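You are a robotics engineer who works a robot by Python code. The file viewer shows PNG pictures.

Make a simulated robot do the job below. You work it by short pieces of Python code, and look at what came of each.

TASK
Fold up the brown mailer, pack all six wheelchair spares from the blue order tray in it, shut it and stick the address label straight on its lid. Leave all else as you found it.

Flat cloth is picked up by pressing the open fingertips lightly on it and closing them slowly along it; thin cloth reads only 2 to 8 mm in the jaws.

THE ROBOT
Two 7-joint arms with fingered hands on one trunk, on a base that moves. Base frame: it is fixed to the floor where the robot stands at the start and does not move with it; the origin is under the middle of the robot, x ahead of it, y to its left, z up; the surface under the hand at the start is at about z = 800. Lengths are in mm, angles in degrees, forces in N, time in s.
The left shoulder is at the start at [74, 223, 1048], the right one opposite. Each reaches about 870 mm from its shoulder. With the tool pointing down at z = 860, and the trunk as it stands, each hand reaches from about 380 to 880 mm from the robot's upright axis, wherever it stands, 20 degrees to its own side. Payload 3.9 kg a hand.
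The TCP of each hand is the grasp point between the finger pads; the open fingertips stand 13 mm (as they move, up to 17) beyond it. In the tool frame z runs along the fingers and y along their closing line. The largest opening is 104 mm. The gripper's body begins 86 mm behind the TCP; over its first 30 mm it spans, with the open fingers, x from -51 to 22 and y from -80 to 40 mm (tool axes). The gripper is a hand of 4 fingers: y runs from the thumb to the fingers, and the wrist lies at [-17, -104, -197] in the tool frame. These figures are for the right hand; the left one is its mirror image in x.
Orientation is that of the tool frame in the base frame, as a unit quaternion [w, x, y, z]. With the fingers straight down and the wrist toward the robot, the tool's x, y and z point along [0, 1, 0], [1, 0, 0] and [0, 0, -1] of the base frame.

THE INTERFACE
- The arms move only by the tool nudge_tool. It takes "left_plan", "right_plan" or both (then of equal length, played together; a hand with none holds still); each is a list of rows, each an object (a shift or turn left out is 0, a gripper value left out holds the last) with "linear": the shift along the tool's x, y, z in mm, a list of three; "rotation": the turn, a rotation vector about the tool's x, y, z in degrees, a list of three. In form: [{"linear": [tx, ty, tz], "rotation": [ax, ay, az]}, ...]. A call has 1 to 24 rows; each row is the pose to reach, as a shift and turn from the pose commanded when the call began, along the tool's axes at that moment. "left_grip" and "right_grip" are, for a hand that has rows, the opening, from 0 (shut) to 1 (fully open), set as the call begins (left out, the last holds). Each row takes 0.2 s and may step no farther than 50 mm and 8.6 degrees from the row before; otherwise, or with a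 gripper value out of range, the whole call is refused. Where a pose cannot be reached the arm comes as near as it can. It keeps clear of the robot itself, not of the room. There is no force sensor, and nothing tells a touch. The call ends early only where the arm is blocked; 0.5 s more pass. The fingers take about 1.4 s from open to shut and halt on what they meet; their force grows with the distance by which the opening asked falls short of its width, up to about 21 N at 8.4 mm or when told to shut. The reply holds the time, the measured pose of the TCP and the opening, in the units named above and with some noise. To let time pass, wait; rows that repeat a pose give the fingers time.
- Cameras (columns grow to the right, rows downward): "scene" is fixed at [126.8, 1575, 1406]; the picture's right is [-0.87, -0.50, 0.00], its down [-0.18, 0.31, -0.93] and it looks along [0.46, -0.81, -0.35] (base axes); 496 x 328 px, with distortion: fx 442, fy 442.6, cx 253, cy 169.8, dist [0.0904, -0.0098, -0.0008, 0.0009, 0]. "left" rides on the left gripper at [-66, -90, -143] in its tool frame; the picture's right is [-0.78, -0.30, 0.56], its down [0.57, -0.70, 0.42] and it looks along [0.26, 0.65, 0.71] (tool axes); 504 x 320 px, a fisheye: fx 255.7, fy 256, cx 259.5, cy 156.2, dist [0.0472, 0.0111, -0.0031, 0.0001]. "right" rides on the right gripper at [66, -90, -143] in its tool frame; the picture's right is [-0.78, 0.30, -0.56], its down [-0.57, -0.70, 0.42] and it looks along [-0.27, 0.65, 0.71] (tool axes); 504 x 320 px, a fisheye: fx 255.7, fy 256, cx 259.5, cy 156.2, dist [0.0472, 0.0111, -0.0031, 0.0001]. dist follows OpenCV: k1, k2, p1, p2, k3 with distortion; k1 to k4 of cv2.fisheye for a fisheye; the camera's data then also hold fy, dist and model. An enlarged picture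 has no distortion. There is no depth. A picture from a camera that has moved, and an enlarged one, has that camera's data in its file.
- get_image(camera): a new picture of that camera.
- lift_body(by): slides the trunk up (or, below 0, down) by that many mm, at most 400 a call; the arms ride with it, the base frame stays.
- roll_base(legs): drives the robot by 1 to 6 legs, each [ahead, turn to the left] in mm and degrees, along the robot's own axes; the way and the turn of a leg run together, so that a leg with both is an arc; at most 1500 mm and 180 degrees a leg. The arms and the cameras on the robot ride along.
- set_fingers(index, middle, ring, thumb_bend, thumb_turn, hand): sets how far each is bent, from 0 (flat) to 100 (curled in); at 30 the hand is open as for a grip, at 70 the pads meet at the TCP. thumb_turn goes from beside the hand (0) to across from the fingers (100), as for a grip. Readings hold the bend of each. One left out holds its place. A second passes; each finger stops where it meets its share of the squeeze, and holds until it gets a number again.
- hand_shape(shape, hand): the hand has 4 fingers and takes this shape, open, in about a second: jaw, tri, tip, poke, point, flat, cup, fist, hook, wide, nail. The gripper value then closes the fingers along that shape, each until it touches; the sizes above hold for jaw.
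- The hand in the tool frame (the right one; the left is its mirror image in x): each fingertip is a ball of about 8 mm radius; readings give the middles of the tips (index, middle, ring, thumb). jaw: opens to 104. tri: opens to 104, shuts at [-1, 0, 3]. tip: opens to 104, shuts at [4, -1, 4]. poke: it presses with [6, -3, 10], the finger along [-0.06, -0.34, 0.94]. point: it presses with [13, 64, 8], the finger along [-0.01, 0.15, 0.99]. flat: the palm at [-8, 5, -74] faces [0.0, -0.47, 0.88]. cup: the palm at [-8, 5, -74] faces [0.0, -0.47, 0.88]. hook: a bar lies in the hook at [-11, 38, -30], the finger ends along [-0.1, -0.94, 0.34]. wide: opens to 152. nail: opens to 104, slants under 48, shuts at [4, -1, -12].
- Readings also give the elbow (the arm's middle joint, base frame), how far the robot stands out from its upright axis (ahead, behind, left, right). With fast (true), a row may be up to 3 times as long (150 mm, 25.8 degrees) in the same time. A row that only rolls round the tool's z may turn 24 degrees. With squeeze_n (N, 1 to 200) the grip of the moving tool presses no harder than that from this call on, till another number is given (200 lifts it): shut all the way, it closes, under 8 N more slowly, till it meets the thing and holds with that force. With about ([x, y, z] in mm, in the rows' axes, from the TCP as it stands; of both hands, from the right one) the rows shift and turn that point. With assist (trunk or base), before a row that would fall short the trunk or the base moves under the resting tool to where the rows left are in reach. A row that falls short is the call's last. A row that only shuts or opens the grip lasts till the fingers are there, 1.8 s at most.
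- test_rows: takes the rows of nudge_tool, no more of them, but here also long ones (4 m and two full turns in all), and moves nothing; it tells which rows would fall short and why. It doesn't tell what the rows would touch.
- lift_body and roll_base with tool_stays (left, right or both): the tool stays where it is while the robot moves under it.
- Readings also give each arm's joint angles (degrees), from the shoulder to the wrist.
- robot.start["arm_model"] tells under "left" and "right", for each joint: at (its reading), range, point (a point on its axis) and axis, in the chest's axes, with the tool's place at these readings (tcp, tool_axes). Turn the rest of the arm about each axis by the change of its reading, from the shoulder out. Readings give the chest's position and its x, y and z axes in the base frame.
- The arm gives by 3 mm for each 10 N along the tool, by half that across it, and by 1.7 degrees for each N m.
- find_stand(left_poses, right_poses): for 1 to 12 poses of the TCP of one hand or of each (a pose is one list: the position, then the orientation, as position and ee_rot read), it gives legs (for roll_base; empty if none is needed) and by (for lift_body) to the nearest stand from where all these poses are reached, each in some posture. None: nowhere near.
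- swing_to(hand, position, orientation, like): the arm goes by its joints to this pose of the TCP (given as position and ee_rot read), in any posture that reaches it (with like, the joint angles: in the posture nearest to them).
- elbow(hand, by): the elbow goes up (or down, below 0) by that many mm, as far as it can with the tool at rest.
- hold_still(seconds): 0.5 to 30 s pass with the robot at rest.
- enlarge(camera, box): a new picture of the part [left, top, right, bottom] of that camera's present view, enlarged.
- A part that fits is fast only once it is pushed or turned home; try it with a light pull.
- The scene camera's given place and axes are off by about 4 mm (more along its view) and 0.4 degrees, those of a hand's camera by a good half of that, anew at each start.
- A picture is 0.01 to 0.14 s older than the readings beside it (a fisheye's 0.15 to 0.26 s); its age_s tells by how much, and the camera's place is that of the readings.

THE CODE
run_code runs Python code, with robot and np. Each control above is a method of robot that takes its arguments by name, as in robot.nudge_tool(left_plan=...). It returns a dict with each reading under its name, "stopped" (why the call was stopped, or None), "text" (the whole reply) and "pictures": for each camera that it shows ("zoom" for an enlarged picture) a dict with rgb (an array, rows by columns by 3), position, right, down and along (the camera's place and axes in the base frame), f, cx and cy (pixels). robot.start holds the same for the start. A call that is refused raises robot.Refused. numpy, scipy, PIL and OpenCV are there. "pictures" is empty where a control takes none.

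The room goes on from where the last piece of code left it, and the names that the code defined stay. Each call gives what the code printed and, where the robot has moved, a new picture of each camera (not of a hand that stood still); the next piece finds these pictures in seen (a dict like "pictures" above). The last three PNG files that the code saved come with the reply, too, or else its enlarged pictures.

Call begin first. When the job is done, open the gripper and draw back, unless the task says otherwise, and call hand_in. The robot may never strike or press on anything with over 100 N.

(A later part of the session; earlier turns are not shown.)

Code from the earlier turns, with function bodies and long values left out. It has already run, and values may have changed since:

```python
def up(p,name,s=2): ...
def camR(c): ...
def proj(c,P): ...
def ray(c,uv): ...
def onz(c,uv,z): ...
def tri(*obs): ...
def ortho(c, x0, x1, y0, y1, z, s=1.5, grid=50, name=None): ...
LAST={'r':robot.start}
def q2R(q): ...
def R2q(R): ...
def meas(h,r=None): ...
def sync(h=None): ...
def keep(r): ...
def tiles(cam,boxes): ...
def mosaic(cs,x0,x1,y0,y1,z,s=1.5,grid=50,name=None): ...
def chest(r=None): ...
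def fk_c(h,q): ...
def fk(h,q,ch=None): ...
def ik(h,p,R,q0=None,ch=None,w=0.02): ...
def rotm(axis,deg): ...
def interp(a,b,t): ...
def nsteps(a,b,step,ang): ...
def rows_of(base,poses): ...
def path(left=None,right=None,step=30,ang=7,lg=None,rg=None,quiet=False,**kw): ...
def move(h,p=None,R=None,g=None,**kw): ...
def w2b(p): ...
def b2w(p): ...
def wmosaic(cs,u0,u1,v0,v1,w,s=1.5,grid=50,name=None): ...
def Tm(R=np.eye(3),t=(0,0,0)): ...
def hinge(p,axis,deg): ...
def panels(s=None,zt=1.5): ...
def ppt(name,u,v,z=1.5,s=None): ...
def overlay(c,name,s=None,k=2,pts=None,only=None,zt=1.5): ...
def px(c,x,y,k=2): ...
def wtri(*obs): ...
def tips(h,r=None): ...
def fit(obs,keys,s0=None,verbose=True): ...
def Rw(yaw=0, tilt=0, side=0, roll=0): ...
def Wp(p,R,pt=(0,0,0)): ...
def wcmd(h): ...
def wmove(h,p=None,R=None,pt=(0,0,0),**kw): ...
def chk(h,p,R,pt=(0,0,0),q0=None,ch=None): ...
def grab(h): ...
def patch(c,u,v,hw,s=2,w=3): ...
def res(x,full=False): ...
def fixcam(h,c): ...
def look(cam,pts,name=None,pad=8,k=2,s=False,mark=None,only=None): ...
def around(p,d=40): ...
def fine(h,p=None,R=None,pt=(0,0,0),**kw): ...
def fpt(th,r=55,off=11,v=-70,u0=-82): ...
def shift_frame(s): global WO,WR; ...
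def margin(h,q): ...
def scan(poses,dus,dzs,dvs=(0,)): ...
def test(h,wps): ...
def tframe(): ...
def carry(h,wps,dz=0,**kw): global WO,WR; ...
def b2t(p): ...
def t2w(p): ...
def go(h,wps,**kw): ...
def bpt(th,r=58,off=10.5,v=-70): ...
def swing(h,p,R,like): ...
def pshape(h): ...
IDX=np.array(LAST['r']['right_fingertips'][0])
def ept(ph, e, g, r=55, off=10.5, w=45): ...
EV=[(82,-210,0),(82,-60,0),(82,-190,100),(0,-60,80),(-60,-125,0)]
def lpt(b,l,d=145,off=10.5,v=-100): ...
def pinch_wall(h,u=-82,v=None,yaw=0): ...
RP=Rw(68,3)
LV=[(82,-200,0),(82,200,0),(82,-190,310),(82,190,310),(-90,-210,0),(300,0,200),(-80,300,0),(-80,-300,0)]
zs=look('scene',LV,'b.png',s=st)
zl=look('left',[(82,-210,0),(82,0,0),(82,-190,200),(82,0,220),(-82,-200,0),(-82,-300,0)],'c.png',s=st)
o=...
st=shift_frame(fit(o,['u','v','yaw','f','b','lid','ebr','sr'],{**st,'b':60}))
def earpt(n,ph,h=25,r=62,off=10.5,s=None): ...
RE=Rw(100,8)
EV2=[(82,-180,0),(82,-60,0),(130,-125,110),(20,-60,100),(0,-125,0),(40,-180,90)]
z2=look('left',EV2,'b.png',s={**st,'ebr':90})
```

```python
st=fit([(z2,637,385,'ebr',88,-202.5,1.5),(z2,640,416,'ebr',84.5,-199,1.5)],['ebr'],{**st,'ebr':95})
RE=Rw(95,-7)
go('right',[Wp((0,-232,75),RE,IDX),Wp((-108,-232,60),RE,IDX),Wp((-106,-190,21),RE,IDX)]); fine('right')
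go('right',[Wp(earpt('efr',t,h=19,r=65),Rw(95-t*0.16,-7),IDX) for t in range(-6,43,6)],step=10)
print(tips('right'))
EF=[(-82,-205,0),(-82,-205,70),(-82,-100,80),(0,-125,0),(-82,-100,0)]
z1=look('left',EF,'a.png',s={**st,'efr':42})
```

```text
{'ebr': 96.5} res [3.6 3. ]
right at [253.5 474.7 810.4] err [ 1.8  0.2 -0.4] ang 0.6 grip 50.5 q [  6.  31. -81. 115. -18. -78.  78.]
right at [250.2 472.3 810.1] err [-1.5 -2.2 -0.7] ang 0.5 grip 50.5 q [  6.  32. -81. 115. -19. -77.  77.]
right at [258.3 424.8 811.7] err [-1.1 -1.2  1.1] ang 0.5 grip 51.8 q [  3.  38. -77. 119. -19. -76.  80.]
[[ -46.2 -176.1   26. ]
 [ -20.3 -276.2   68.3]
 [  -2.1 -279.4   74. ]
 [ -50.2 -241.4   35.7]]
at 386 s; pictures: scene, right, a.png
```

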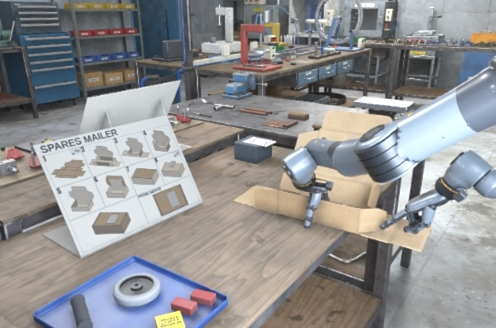

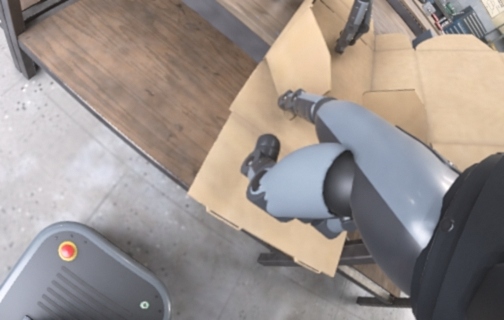

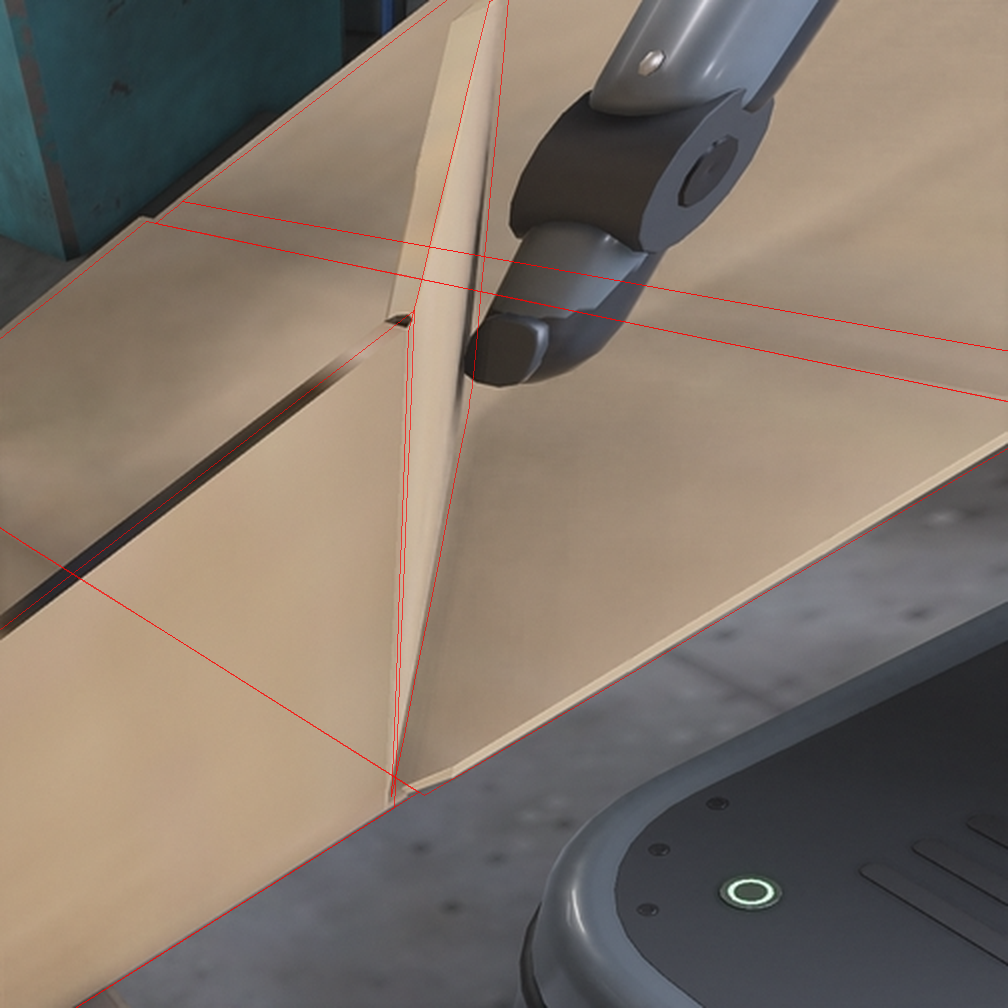

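```python
go('right',[Wp(earpt('efr',t,h=19+(t-42)*0.1,r=63,off=9.5),Rw(95-t*0.16,-7),IDX) for t in range(48,127,6)],step=10)
print(tips('right')[0])
go('right',[Wp(earpt('efr',t,h=28,off=12),Rw(80,-7),IDX) for t in (110,95,80)]+[Wp((-10,-190,80),Rw(90,-7),IDX),Wp((20,-170,150),Rw(95,-15),IDX)],step=15)
NV=[(100,-210,0),(130,-60,70),(-82,-125,80),(-82,-210,0),(-82,0,80),(82,0,0)]
zr=look('right',NV,'a.png',s={**st,'efr':90})
```

```text
right at [341.5 427.6 818.7] err [-2.1  0.5 -0.5] ang 0.4 grip 47.9 q [ 10.  28. -69. 110. -11. -83.  84.]
[-26.2 -97.2  29.2]
right at [268.2 347.8 953.2] err [-2.4 -0.6  0.1] ang 0.5 grip 50.3 q [-16.  26. -43. 144.  -4. -96.  33.]
at 397 s; pictures: scene, right, a.png
```

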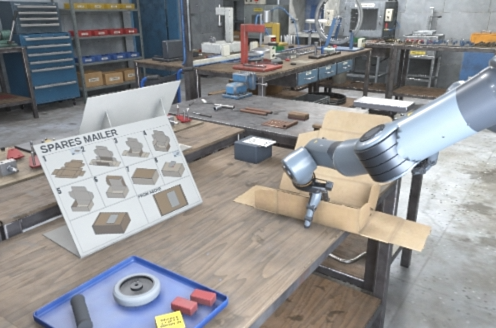

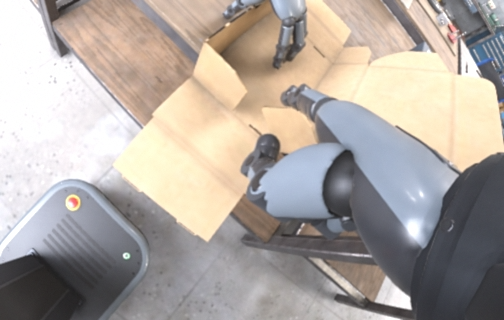

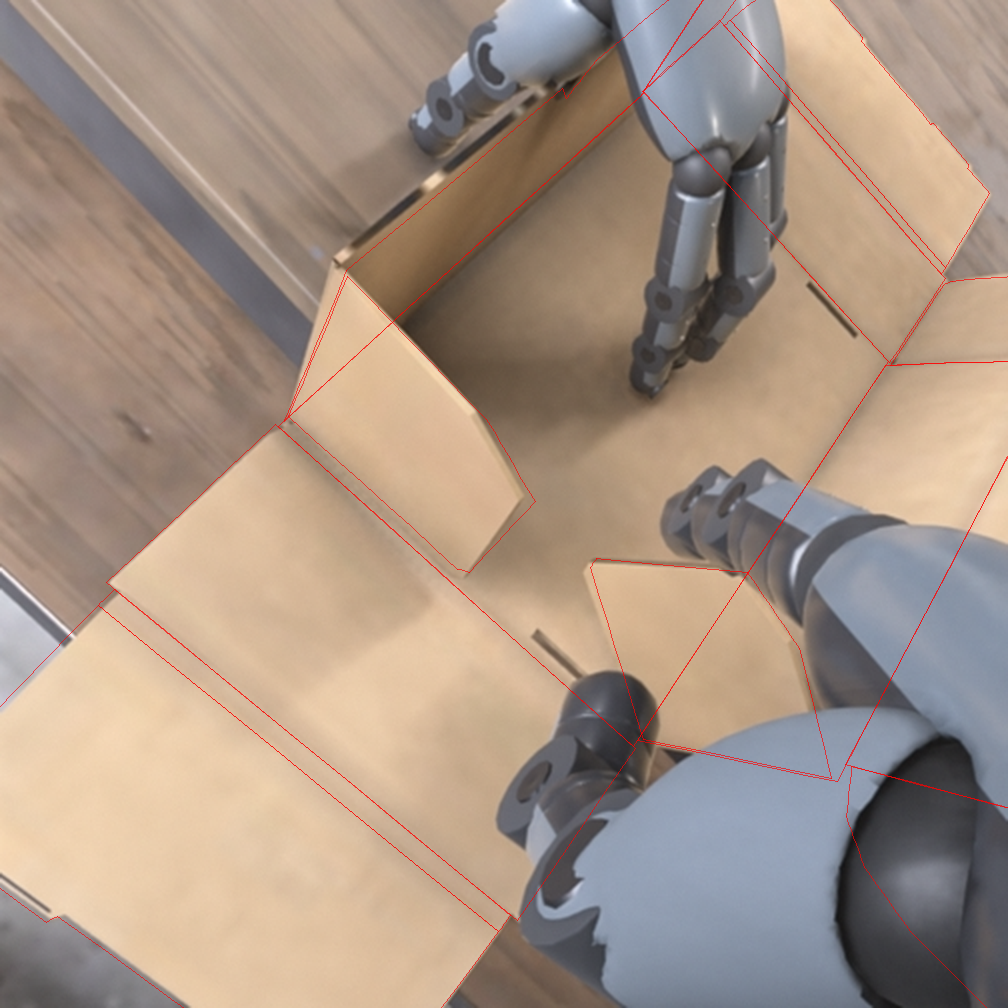

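```python
st.update(efr=89,f=87.5)
RB=Rw(110,15)
go('right',[Wp((20,-200,110),Rw(98,0),IDX),Wp((40,-215,60),Rw(100,10),IDX),Wp((150,-215,35),RB,IDX),Wp((148,-100,30),RB,IDX)]); fine('right')
go('right',[Wp(bpt(t,58,10,-100),RB,IDX) for t in range(45,91,5)],step=8)
print(tips('right')[0])
EV3=[(82,-140,0),(82,60,0),(90,-190,180),(0,-125,80),(-82,-125,80),(-82,-125,0)]
z1=look('left',EV3,'a.png',s={**st,'b':90})
go('right',[Wp((125,-100,50),RB,IDX)],step=8)
z2=look('left',EV3,'b.png',s={**st,'b':90})
```

```text
right at [360.4 200.2 786.4] err [ 0.7 -0.2  1.2] ang 0.4 grip 50.3 q [-18.  52. -36. 101. -17.  -6.  53.]
right at [361.3 201.1 783.5] err [ 1.6  0.7 -1.7] ang 0.4 grip 50.3 q [-18.  52. -36. 101. -17.  -6.  53.]
right at [358.7 257.8 814.6] err [-1.3  1.4 -0.1] ang 0.3 grip 48.4 q [-17.  51. -40. 110. -21. -17.  56.]
[  91.  -100.8   60. ]
right at [360.2 223.7 803.3] err [ 0.4  0.3 -1.9] ang 0.4 grip 50.9 q [-18.  53. -37. 106. -19. -12.  55.]
at 413 s; pictures: scene, right, a.png, b.png
```

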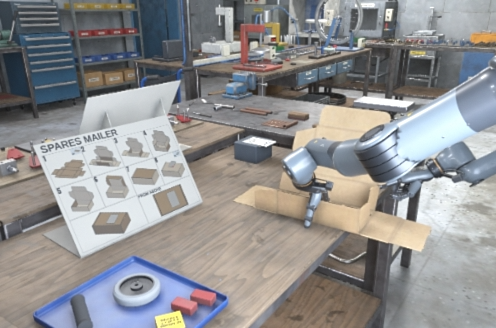

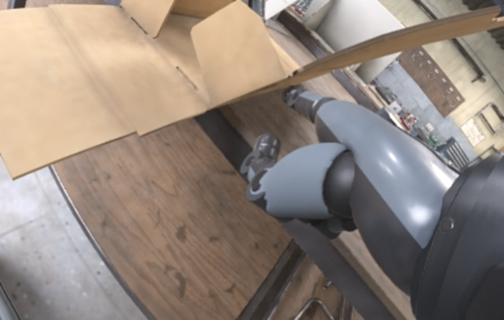

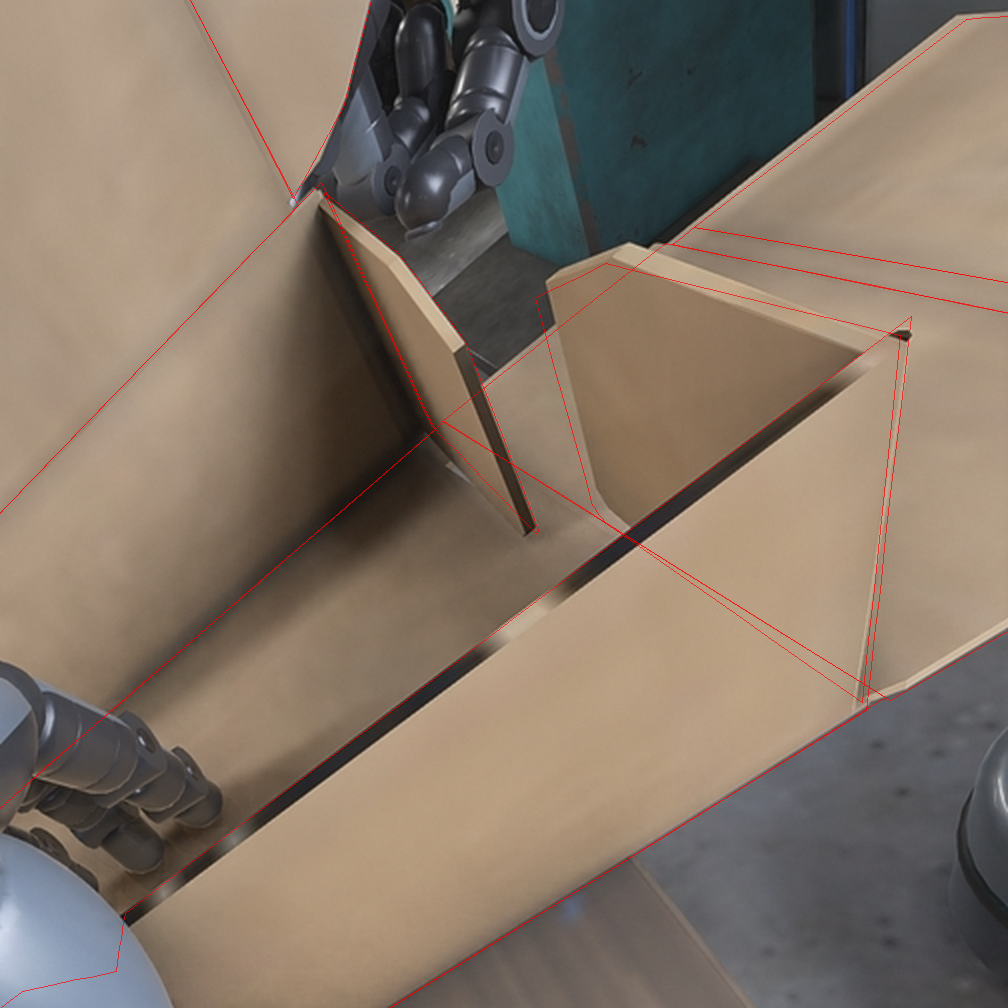

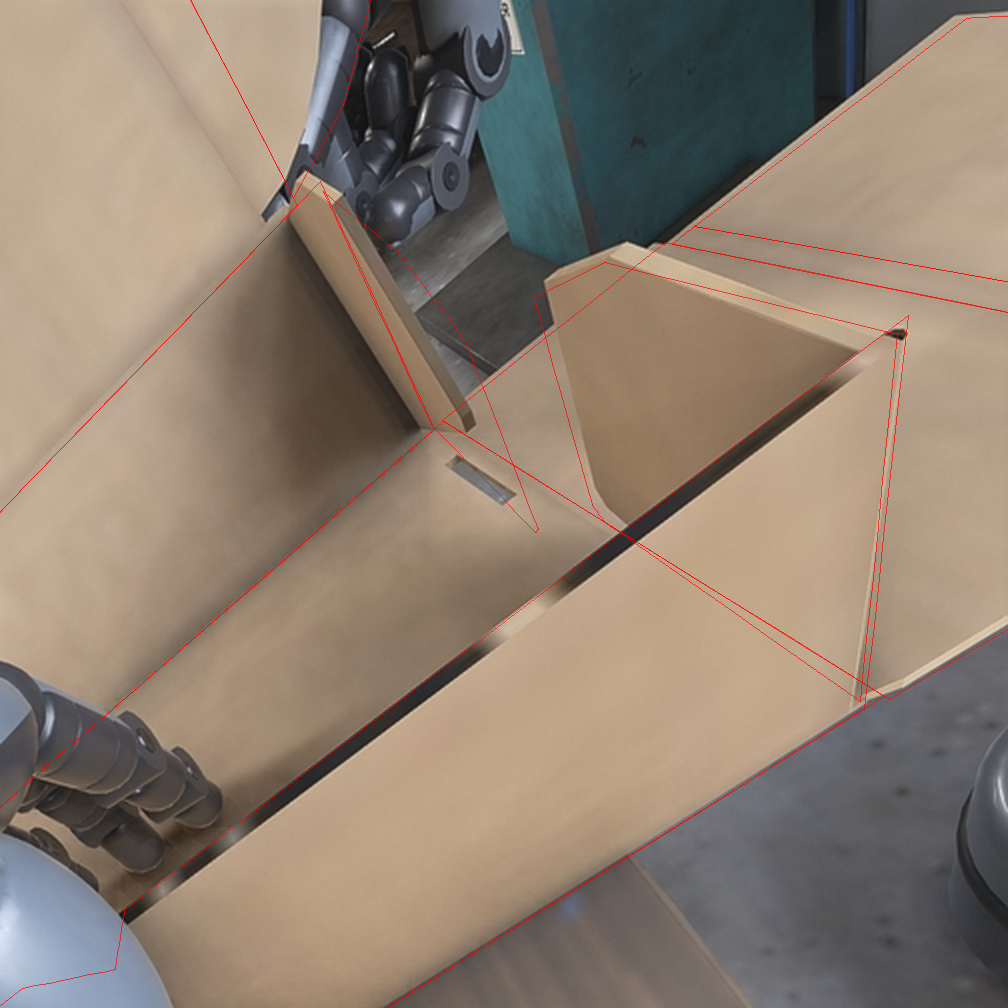

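```python
st=fit([(z2,467,413,'ebr',88,-202.5,1.5),(z2,339,197,'ebr',142,-202.5,1.5),(z2,265,216,'b',160,-118,1.5),(z2,549,277,'efr',-142,-202.5,1.5),(z2,622,249,'efr',-154.5,-177,1.5),(z2,900,334,'f',-160,-125,1.5)],['b','ebr','efr','f'],{**st,'b':70})
go('right',[Wp((150,-215,35),RB,IDX),Wp((40,-215,70),Rw(95,5),IDX),Wp((10,-170,130),Rw(85,-5),IDX)])
keep(robot.set_fingers(index=30,hand='right')); keep(robot.hold_still(seconds=1.0))
IH=np.array(LAST['r']['right_fingertips'][0]); print(IH)
RH=Rw(78,-8)
p0=earpt('ebr',100,h=50,r=60,off=-13); print(p0)
go('right',[Wp(p0+[0,0,55],RH,IH)]); fine('right')
go('right',[Wp(p0,RH,IH)],step=12)
z1=look('left',EV3,'a.png',s=st,mark=tips('right'))
```

```text
{'b': 64.4, 'ebr': 97.5, 'efr': 86.6, 'f': 86.8} res [0.9 0.9 2.3 0.7 0.1 1.6]
right at [266.5 377.3 916.1] err [-2.3  2.5 -0.4] ang 0.4 grip 52.7 q [-28.  18. -51. 135. -30. -79.  41.]
[11.3 58.2  3. ]
[  52.4 -101.3   71.1]
right at [373.2 339.7 937.4] err [-0.9 -1.1  0.5] ang 0.4 grip 26.2 q [ -7.  13. -37. 126. -14. -92.  41.]
right at [376.4 342.1 935.2] err [ 2.3  1.3 -1.7] ang 0.3 grip 26.2 q [ -6.  12. -37. 125. -14. -92.  41.]
right at [374.3 341.6 879.1] err [ 0.2  0.8 -2.8] ang 0.3 grip 26.2 q [ -9.  14. -38. 118. -15. -82.  44.]
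at 427 s; pictures: scene, right, a.png
```

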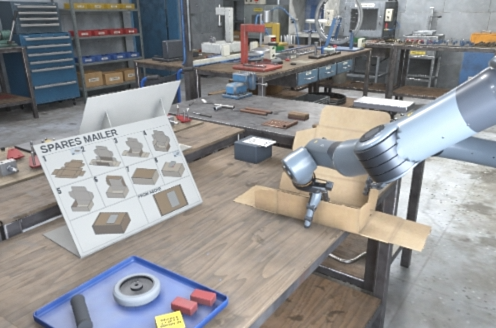

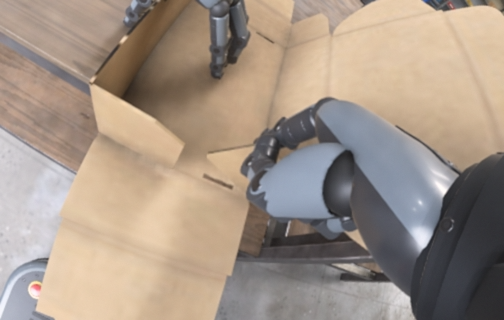

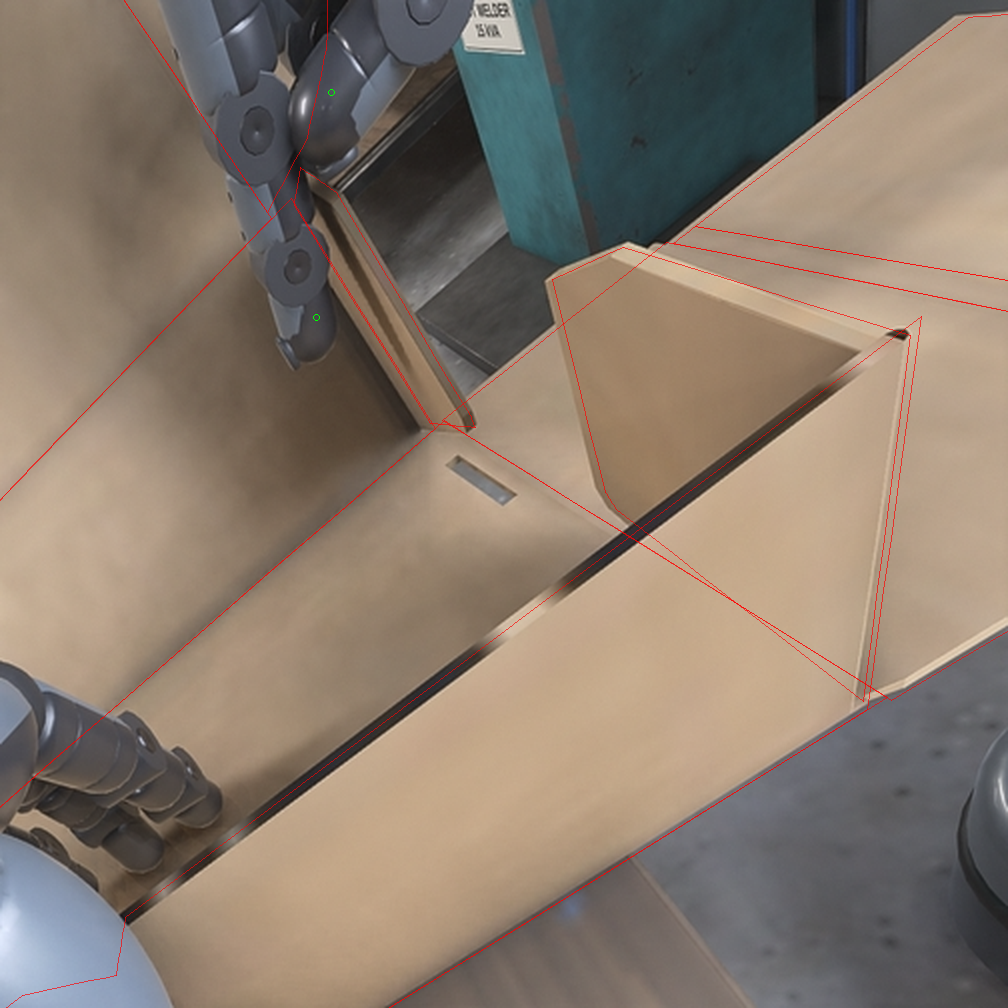

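```python
go('right',[Wp(earpt('ebr',t,h=50-(96-t)*0.15,r=60,off=-10),RH,IH) for t in range(96,-19,-8)],step=10)
z1=look('left',EV3+[(130,-200,70)],'a.png',s={**st,'ebr':-16})
go('right',[Wp(earpt('ebr',30,h=50,r=65,off=-18),RH,IH),Wp((30,-190,130),RH,IH)],step=15)
z2=look('left',EV3+[(130,-200,70)],'b.png',s={**st,'ebr':0})
```

```text
right at [292.5 292.3 836. ] err [ 2.3  1.3 -3.2] ang 0.3 grip 28.3 q [-26.  24. -37. 125. -16. -68.  46.]
right at [288.4 367.4 937.8] err [ 2.9  3.8 -3. ] ang 0.3 grip 25.4 q [-21.  16. -49. 136. -26. -91.  46.]
at 438 s; pictures: scene, right, a.png, b.png
```

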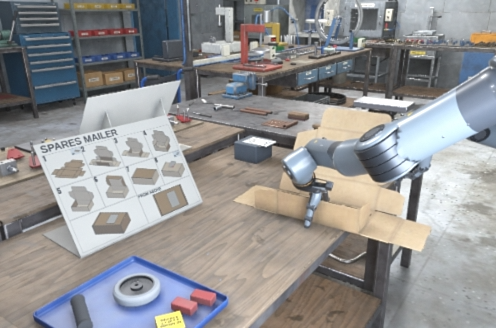

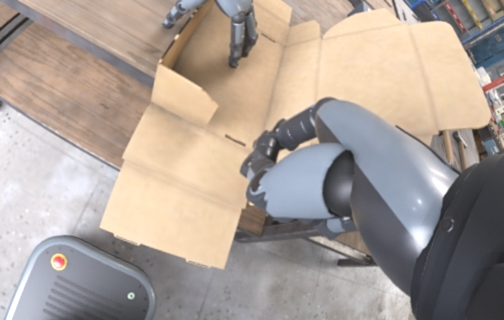

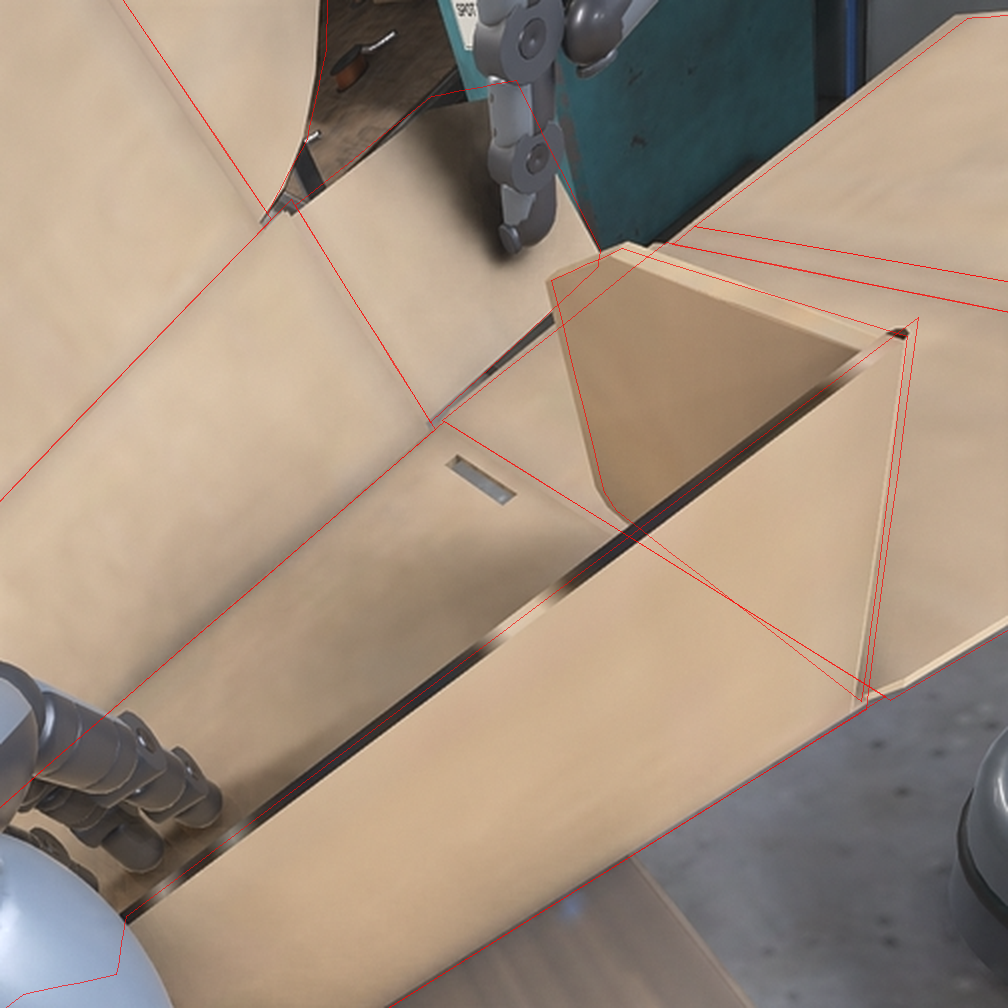

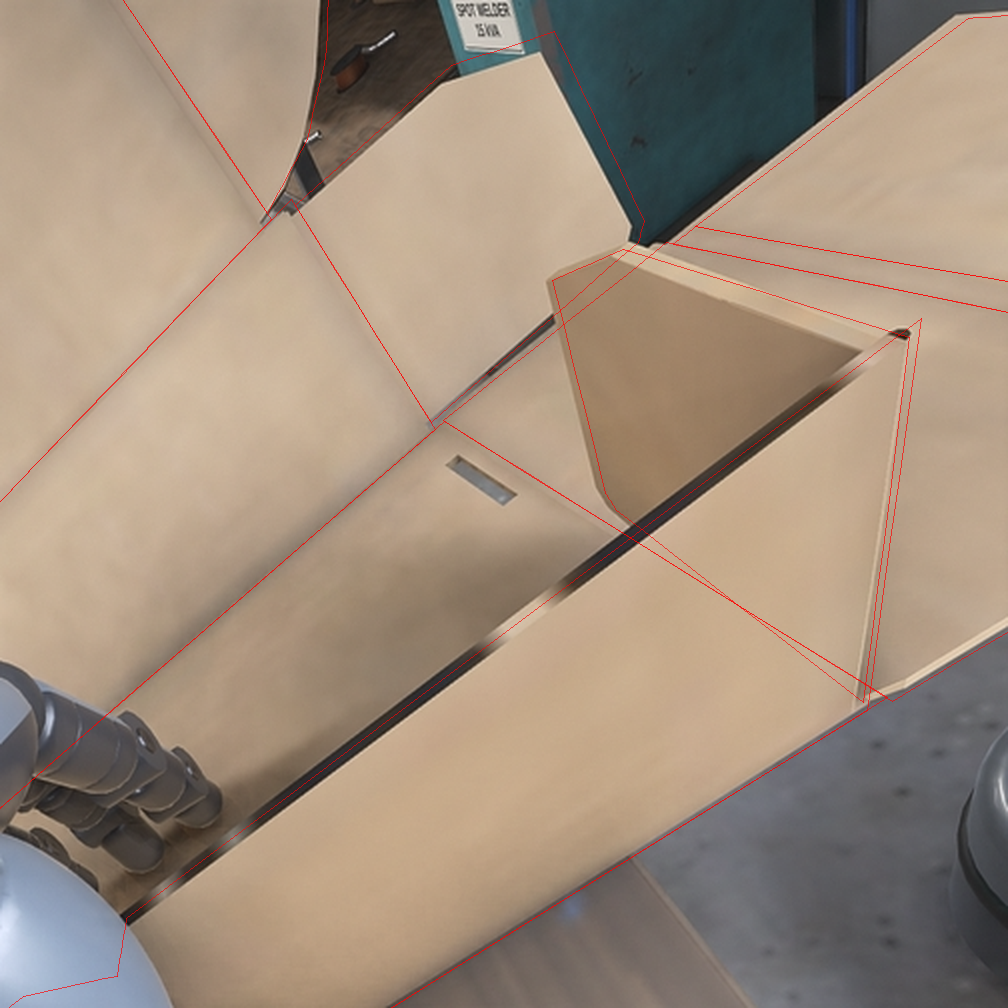

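```python
st['ebr']=-6
keep(robot.set_fingers(index=0,hand='right')); keep(robot.hold_still(seconds=0.5)); sync('right')
RB=Rw(122,13)
go('right',[Wp((30,-215,110),Rw(92,0),IDX),Wp((45,-235,70),Rw(100,10),IDX),Wp((150,-235,40),Rw(112,13),IDX),Wp((150,-130,35),RB,IDX),Wp((140,-75,38),RB,IDX)]); fine('right')
def overfold_b(t1):
    go('right',[Wp(bpt(t,57,9.5,-75),RB,IDX) for t in list(range(60,t1,6))+[t1]],step=8)
    print(tips('right')[0])
    go('right',[Wp(bpt(t,57,10,-75),RB,IDX) for t in range(t1-8,54,-8)],step=8)
    keep(robot.hold_still(seconds=1))
overfold_b(124)
EV4=[(82,-205,0),(82,60,0),(90,-190,220),(0,-125,80),(-82,-125,80),(-82,-125,0)]
z2=look('left',EV4,'b.png',s={**st,'b':88})
```

```text
right at [392.8 193.  798.3] err [-1.4 -0.2  2.2] ang 0.1 grip 50.6 q [ -0.  64. -50.  95. -26.   4.  72.]
right at [393.9 191.9 794. ] err [-0.3 -1.3 -2.1] ang 0.2 grip 50.6 q [  0.  64. -50.  94. -26.   4.  72.]
right at [395.3 274.2 810.9] err [ 0.7 -1.  -1.3] ang 0.8 grip 48.9 q [  8.  63. -62. 102. -29.  -9.  79.]
[ 58.9 -72.   53.1]
right at [395.3 213.2 801. ] err [ 1.  -0.8 -3. ] ang 0.4 grip 50.7 q [  2.  64. -53.  96. -28.   2.  76.]
at 459 s; pictures: scene, right, b.png
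```

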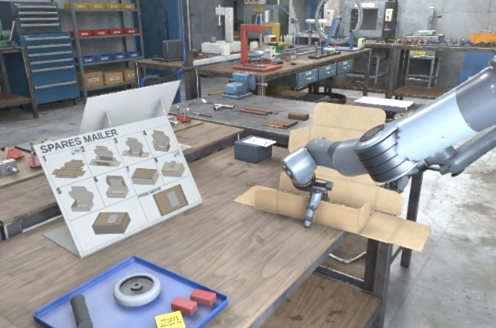

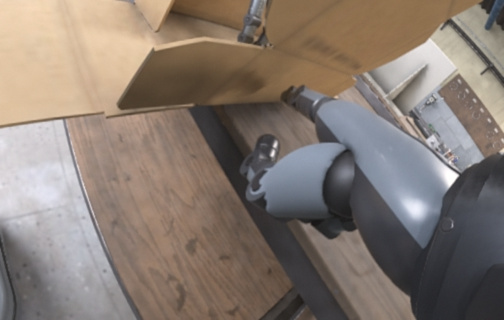

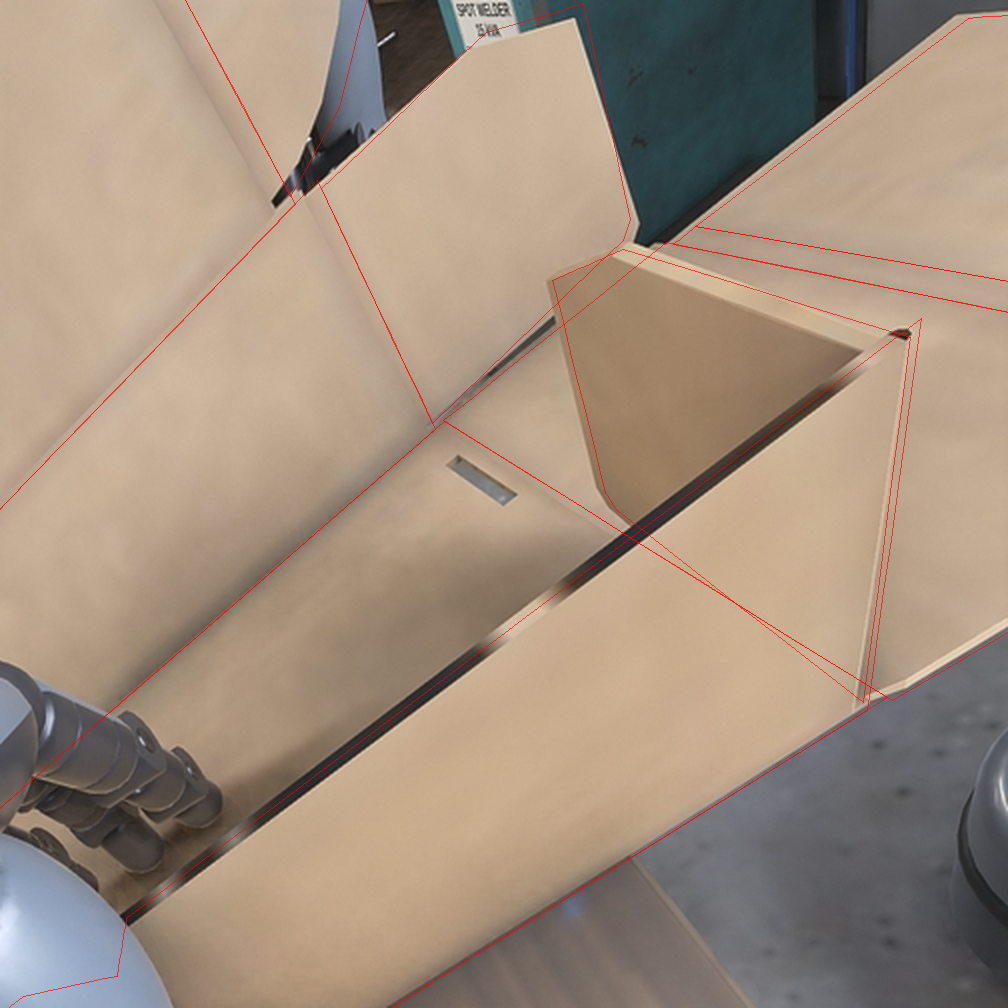

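```python
s1=fit([(z2,574,19,'ebr',142,-202.5,1.5),(z2,638,222,'ebr',88,-202.5,1.5),(z2,274,205,'b',160,-118,1.5),(z2,303,194,'b',158,-125,1.5)],['b','ebr'],{**st,'b':80})
overfold_b(130)
z2=look('left',EV4,'b.png',s={**st,'b':88})
```

```text
{'b': 74.9, 'ebr': -1.9} res [1.5 0.9 1.6 0.2]
right at [395.5 280.2 808.6] err [ 0.9 -0.3 -0.8] ang 0.7 grip 54.0 q [  8.  62. -63. 101. -30. -10.  80.]
[ 50.2 -70.   58.6]
right at [394.4 211.7 799.1] err [ 0.1 -0.8 -3.6] ang 0.3 grip 50.6 q [  1.  64. -52.  95. -29.   2.  76.]
at 472 s; pictures: scene, b.png
```

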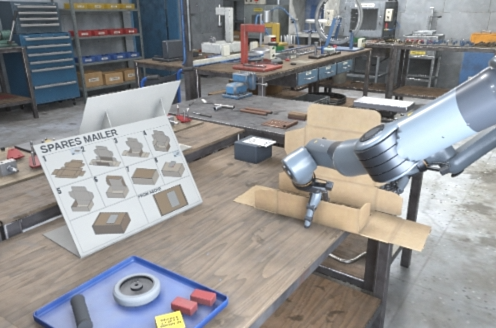

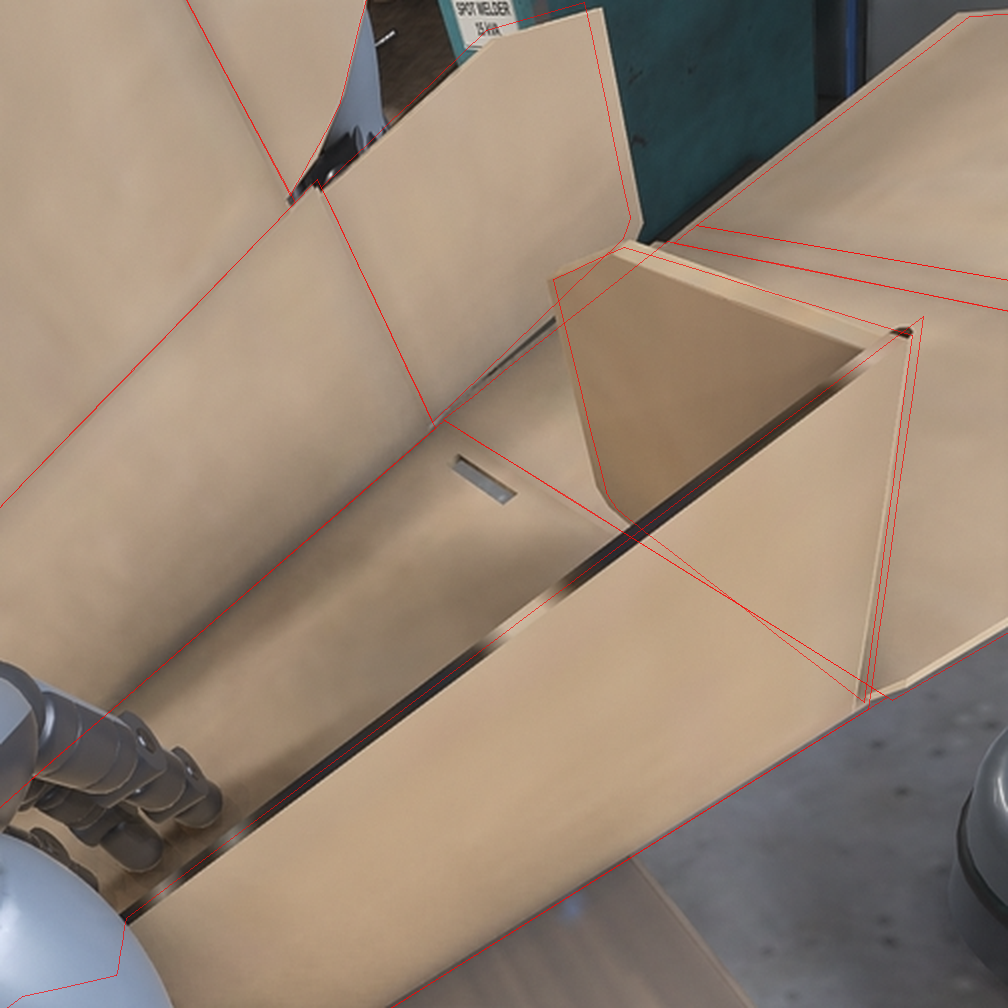

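```python
st=fit([(z2,602,9,'ebr',142,-202.5,1.5),(z2,642,222,'ebr',88,-202.5,1.5),(z2,290,202,'b',160,-118,1.5),(z2,318,189,'b',158,-125,1.5)],['b','ebr'],{**st,'b':88})
RE=Rw(100,-7)
go('right',[Wp((130,-150,35),Rw(112,8),IDX),Wp((110,-190,21),RE,IDX)]); fine('right')
go('right',[Wp(earpt('ebr',t,h=18,r=65),Rw(100-t*0.14,-7),IDX) for t in range(-8,41,6)],step=10)
print(tips('right')[0])
z1=look('left',EV4,'a.png',s={**st,'ebr':40})
```

```text
{'b': 86.4, 'ebr': -0.9} res [2.3 1.2 1.  0.4]
right at [255.1 251.4 808.7] err [ 2.   0.9 -2.1] ang 0.5 grip 50.6 q [ -2.  73. -67. 126. -12. -43.  78.]
right at [252.2 250.1 810.2] err [-0.9 -0.4 -0.6] ang 0.3 grip 50.6 q [ -2.  74. -68. 126. -12. -43.  77.]
right at [257.7 319.4 811.2] err [-1.9 -0.6 -0.2] ang 0.4 grip 51.2 q [ -1.  59. -70. 126. -14. -59.  77.]
[  48.9 -179.5   25.4]
at 481 s; pictures: scene, right, a.png
```

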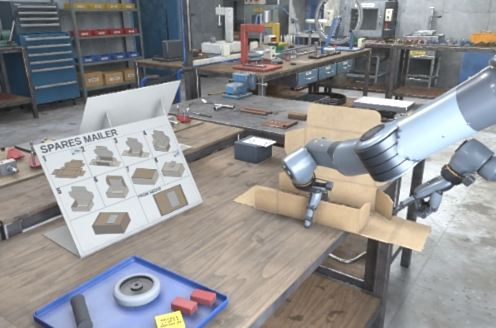

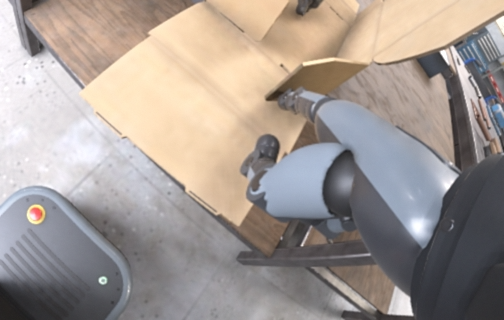

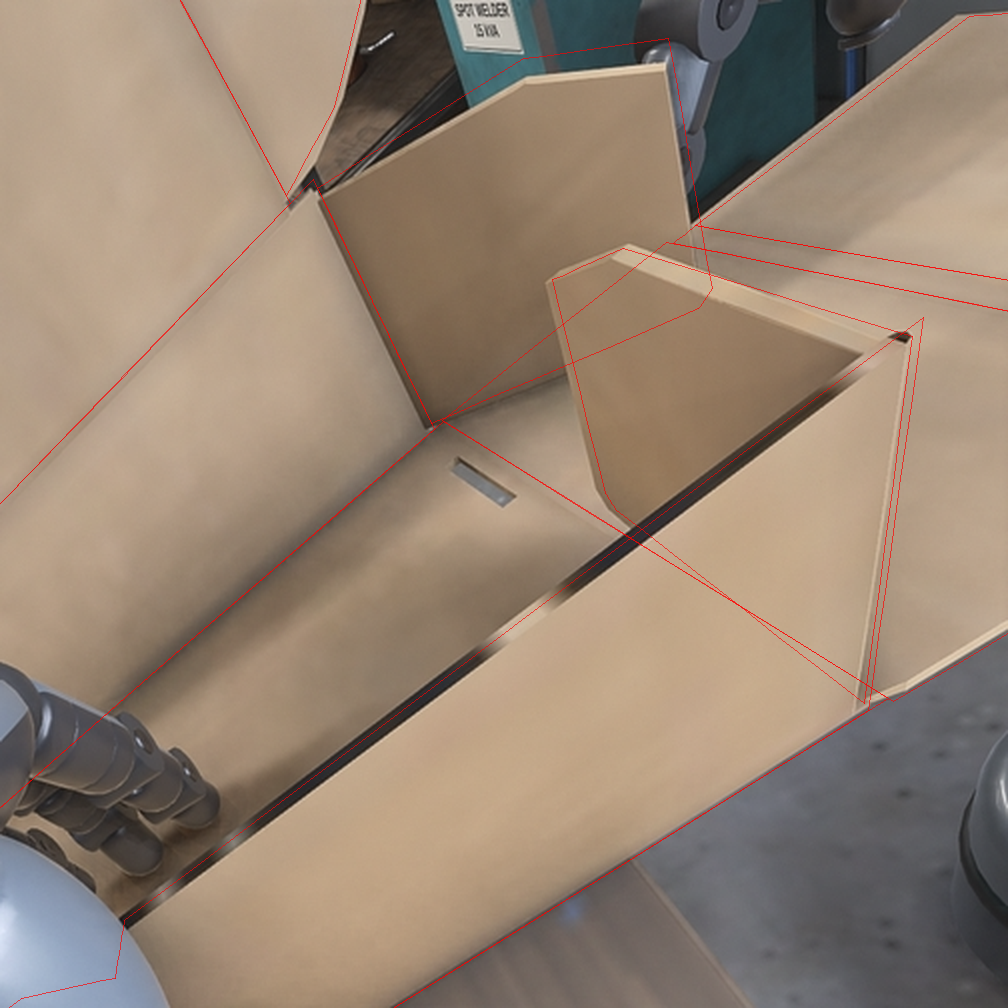

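```python
go('right',[Wp(earpt('ebr',t,h=17,r=63,off=9.5),Rw(100-t*0.1,-7),IDX) for t in range(46,129,6)]+[Wp(earpt('ebr',127,h=17,r=63,off=9.5),Rw(87,-7),IDX)],step=10)
print(tips('right')[0])
go('right',[Wp(earpt('ebr',t,h=19,off=12),Rw(88,-7),IDX) for t in (112,97,82)]+[Wp((10,-190,70),Rw(90,-7),IDX),Wp((10,-170,130),Rw(95,-12),IDX)],step=15)
z2=look('left',EV4,'a.png',s={**st,'ebr':90})
zr=look('right',NV,'b.png',s={**st,'ebr':90})
```

```text
right at [342.1 352.6 811.9] err [-2.3 -1.4  0.1] ang 0.4 grip 50.4 q [ 10.  46. -68. 117.  -4. -68.  76.]
[ 28.  -93.9  23.1]
right at [270.1 356.6 927.7] err [-0.5 -1.8 -0.4] ang 0.5 grip 51.7 q [  0.  50. -58. 144.   3. -85.  60.]
at 495 s; pictures: scene, right, a.png, b.png
```

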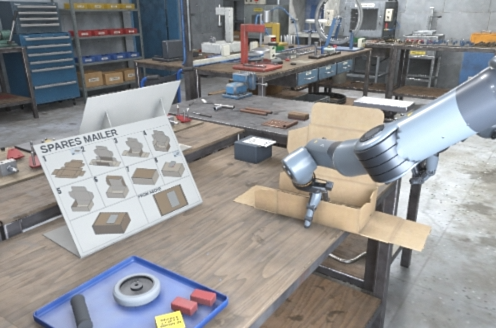

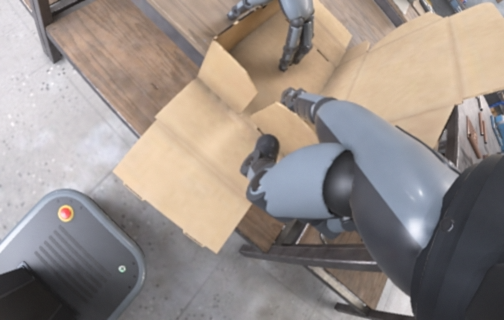

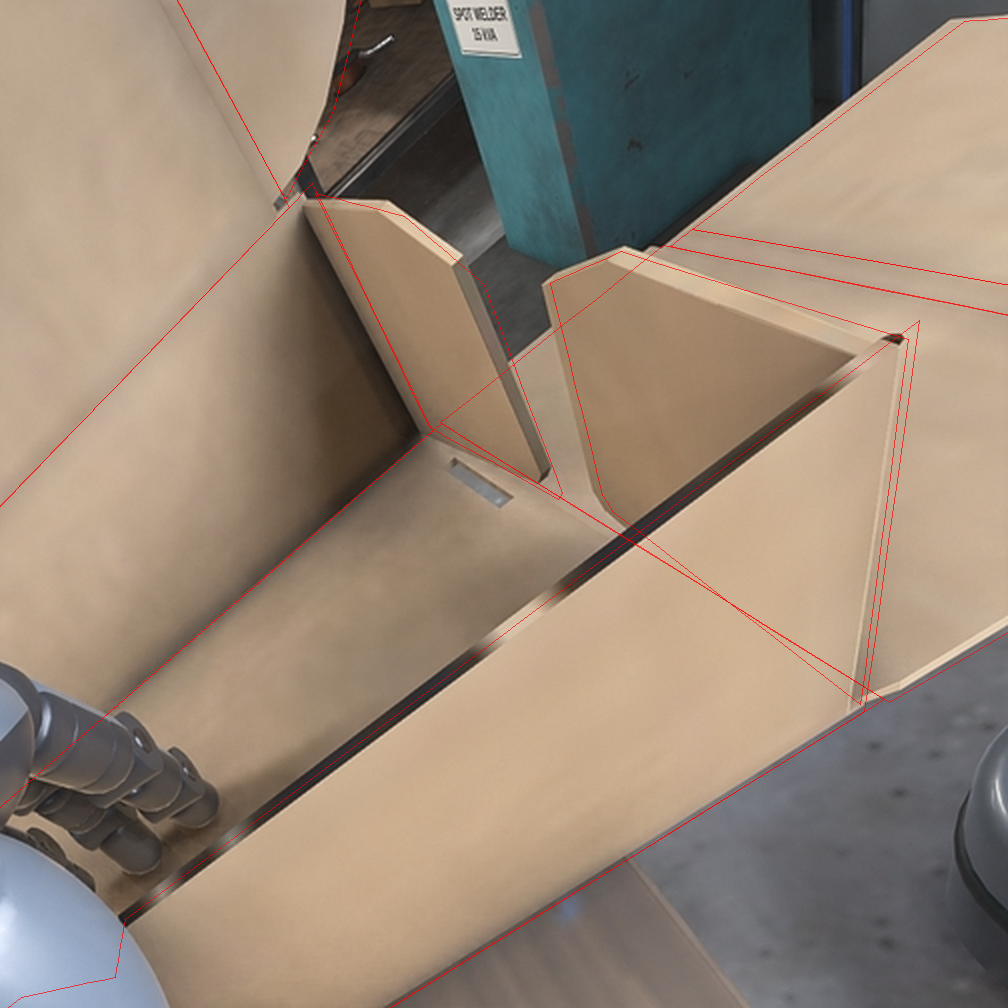

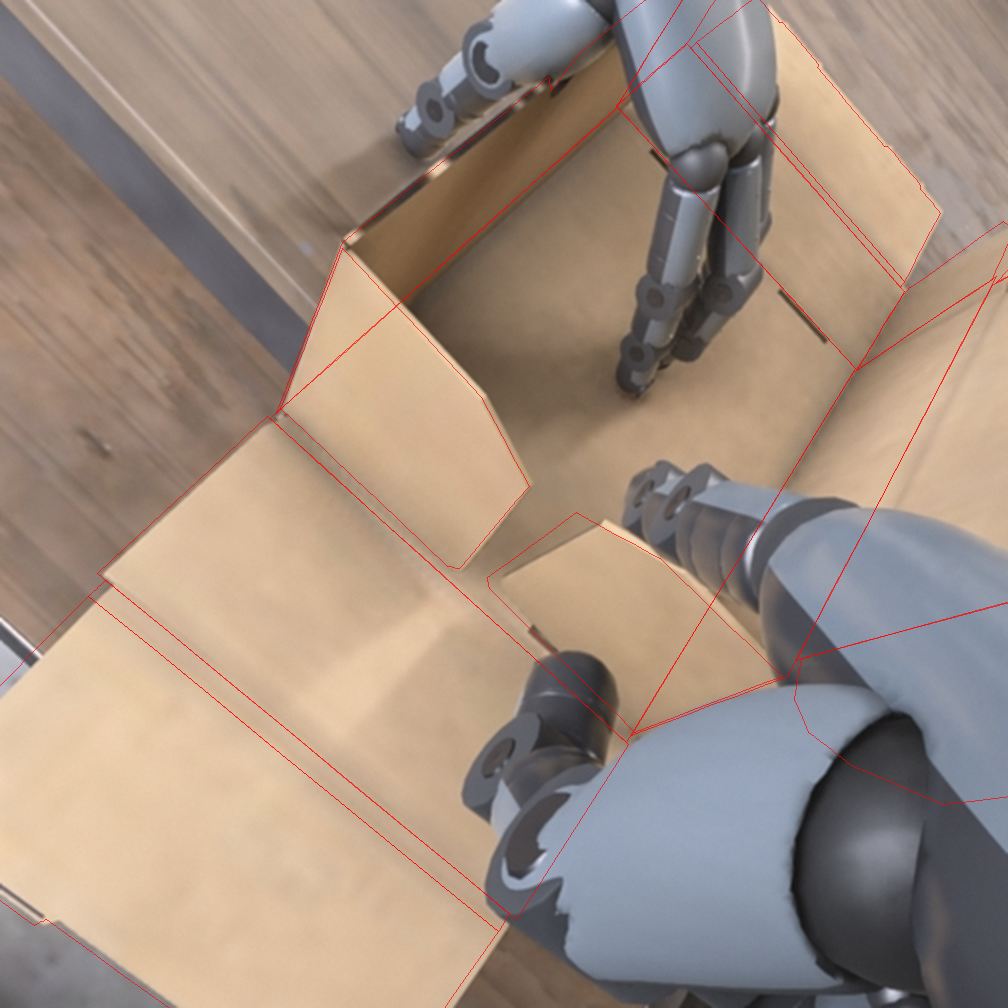

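```python
st['ebr']=91
RB=Rw(112,13)
go('right',[Wp((20,-200,100),Rw(98,0),IDX),Wp((40,-215,60),Rw(100,10),IDX),Wp((130,-200,45),RB,IDX),Wp((115,-100,55),RB,IDX)]); fine('right')
go('right',[Wp(bpt(t,58,10,-100),RB,IDX) for t in (76,82,88,93)],step=6)
go('right',[Wp(bpt(t,58,10,-100),RB,IDX) for t in (88,84,80,70)],step=4)
z2=look('left',EV4,'a.png',s={**st,'b':86})
def flap(k,a,be,r=55,off=10,u=10):
    g=1 if k=='l' else -1
    return ppt('i'+k,u,g*(214+r),1.5-off,{'s'+k:a,'p'+k:be/2,'i'+k:be/2})
SW=[(flap('r',a,0.22*max(a,0),u=20),Rw(138-max(a,0)*0.3,30-max(a,0)*0.15)) for a in range(-6,91,6)]+[(flap('r',90,b,u=20-(b-20)*0.2),Rw(111-(b-20)*0.2,16.5-(b-20)*0.42)) for b in range(28,86,8)]
pre=[((150,-200,30),Rw(120,20)),((135,-255,-25),Rw(135,30)),((60,-272,-30),Rw(138,30))]
test('right',[Wp(p,R,IDX) for p,R in pre+SW[::2]])
```

```text
right at [359.2 229.4 812.5] err [-0.9 -0.9 -0.6] ang 0.2 grip 51.7 q [ -23.   41.  -13.  101. -115.   24.  140.]
right at [360.3 228.7 812.6] err [ 0.2 -1.6 -0.5] ang 0.1 grip 51.7 q [ -22.   40.  -13.  101. -115.   24.  141.]
right at [361.2 252.3 818. ] err [ 1.  -4.1 -0.1] ang 0.3 grip 56.5 q [ -23.   37.  -12.  104. -124.   27.  147.]
right at [359.7 232.3 811.5] err [-0.4 -1.8  0.8] ang 0.2 grip 53.4 q [ -22.   41.  -14.  102. -116.   23.  142.]
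right hand would fall short: row 15, 16 (row 15: joint 5, 7 at its end (1 is at the shoulder); short by 8.0 mm and 5.0 degrees; another posture of the arm reaches the last pose; with assist the robot looks for a place from which the rows are in reach)
right fingertips at the last pose, as now bent (base frame): [[469.0, 387.0, 905.0], [376.0, 345.0, 953.0], [377.0, 326.0, 958.0], [403.0, 379.0, 918.0]]
at 509 s; pictures: scene, right, a.png
```

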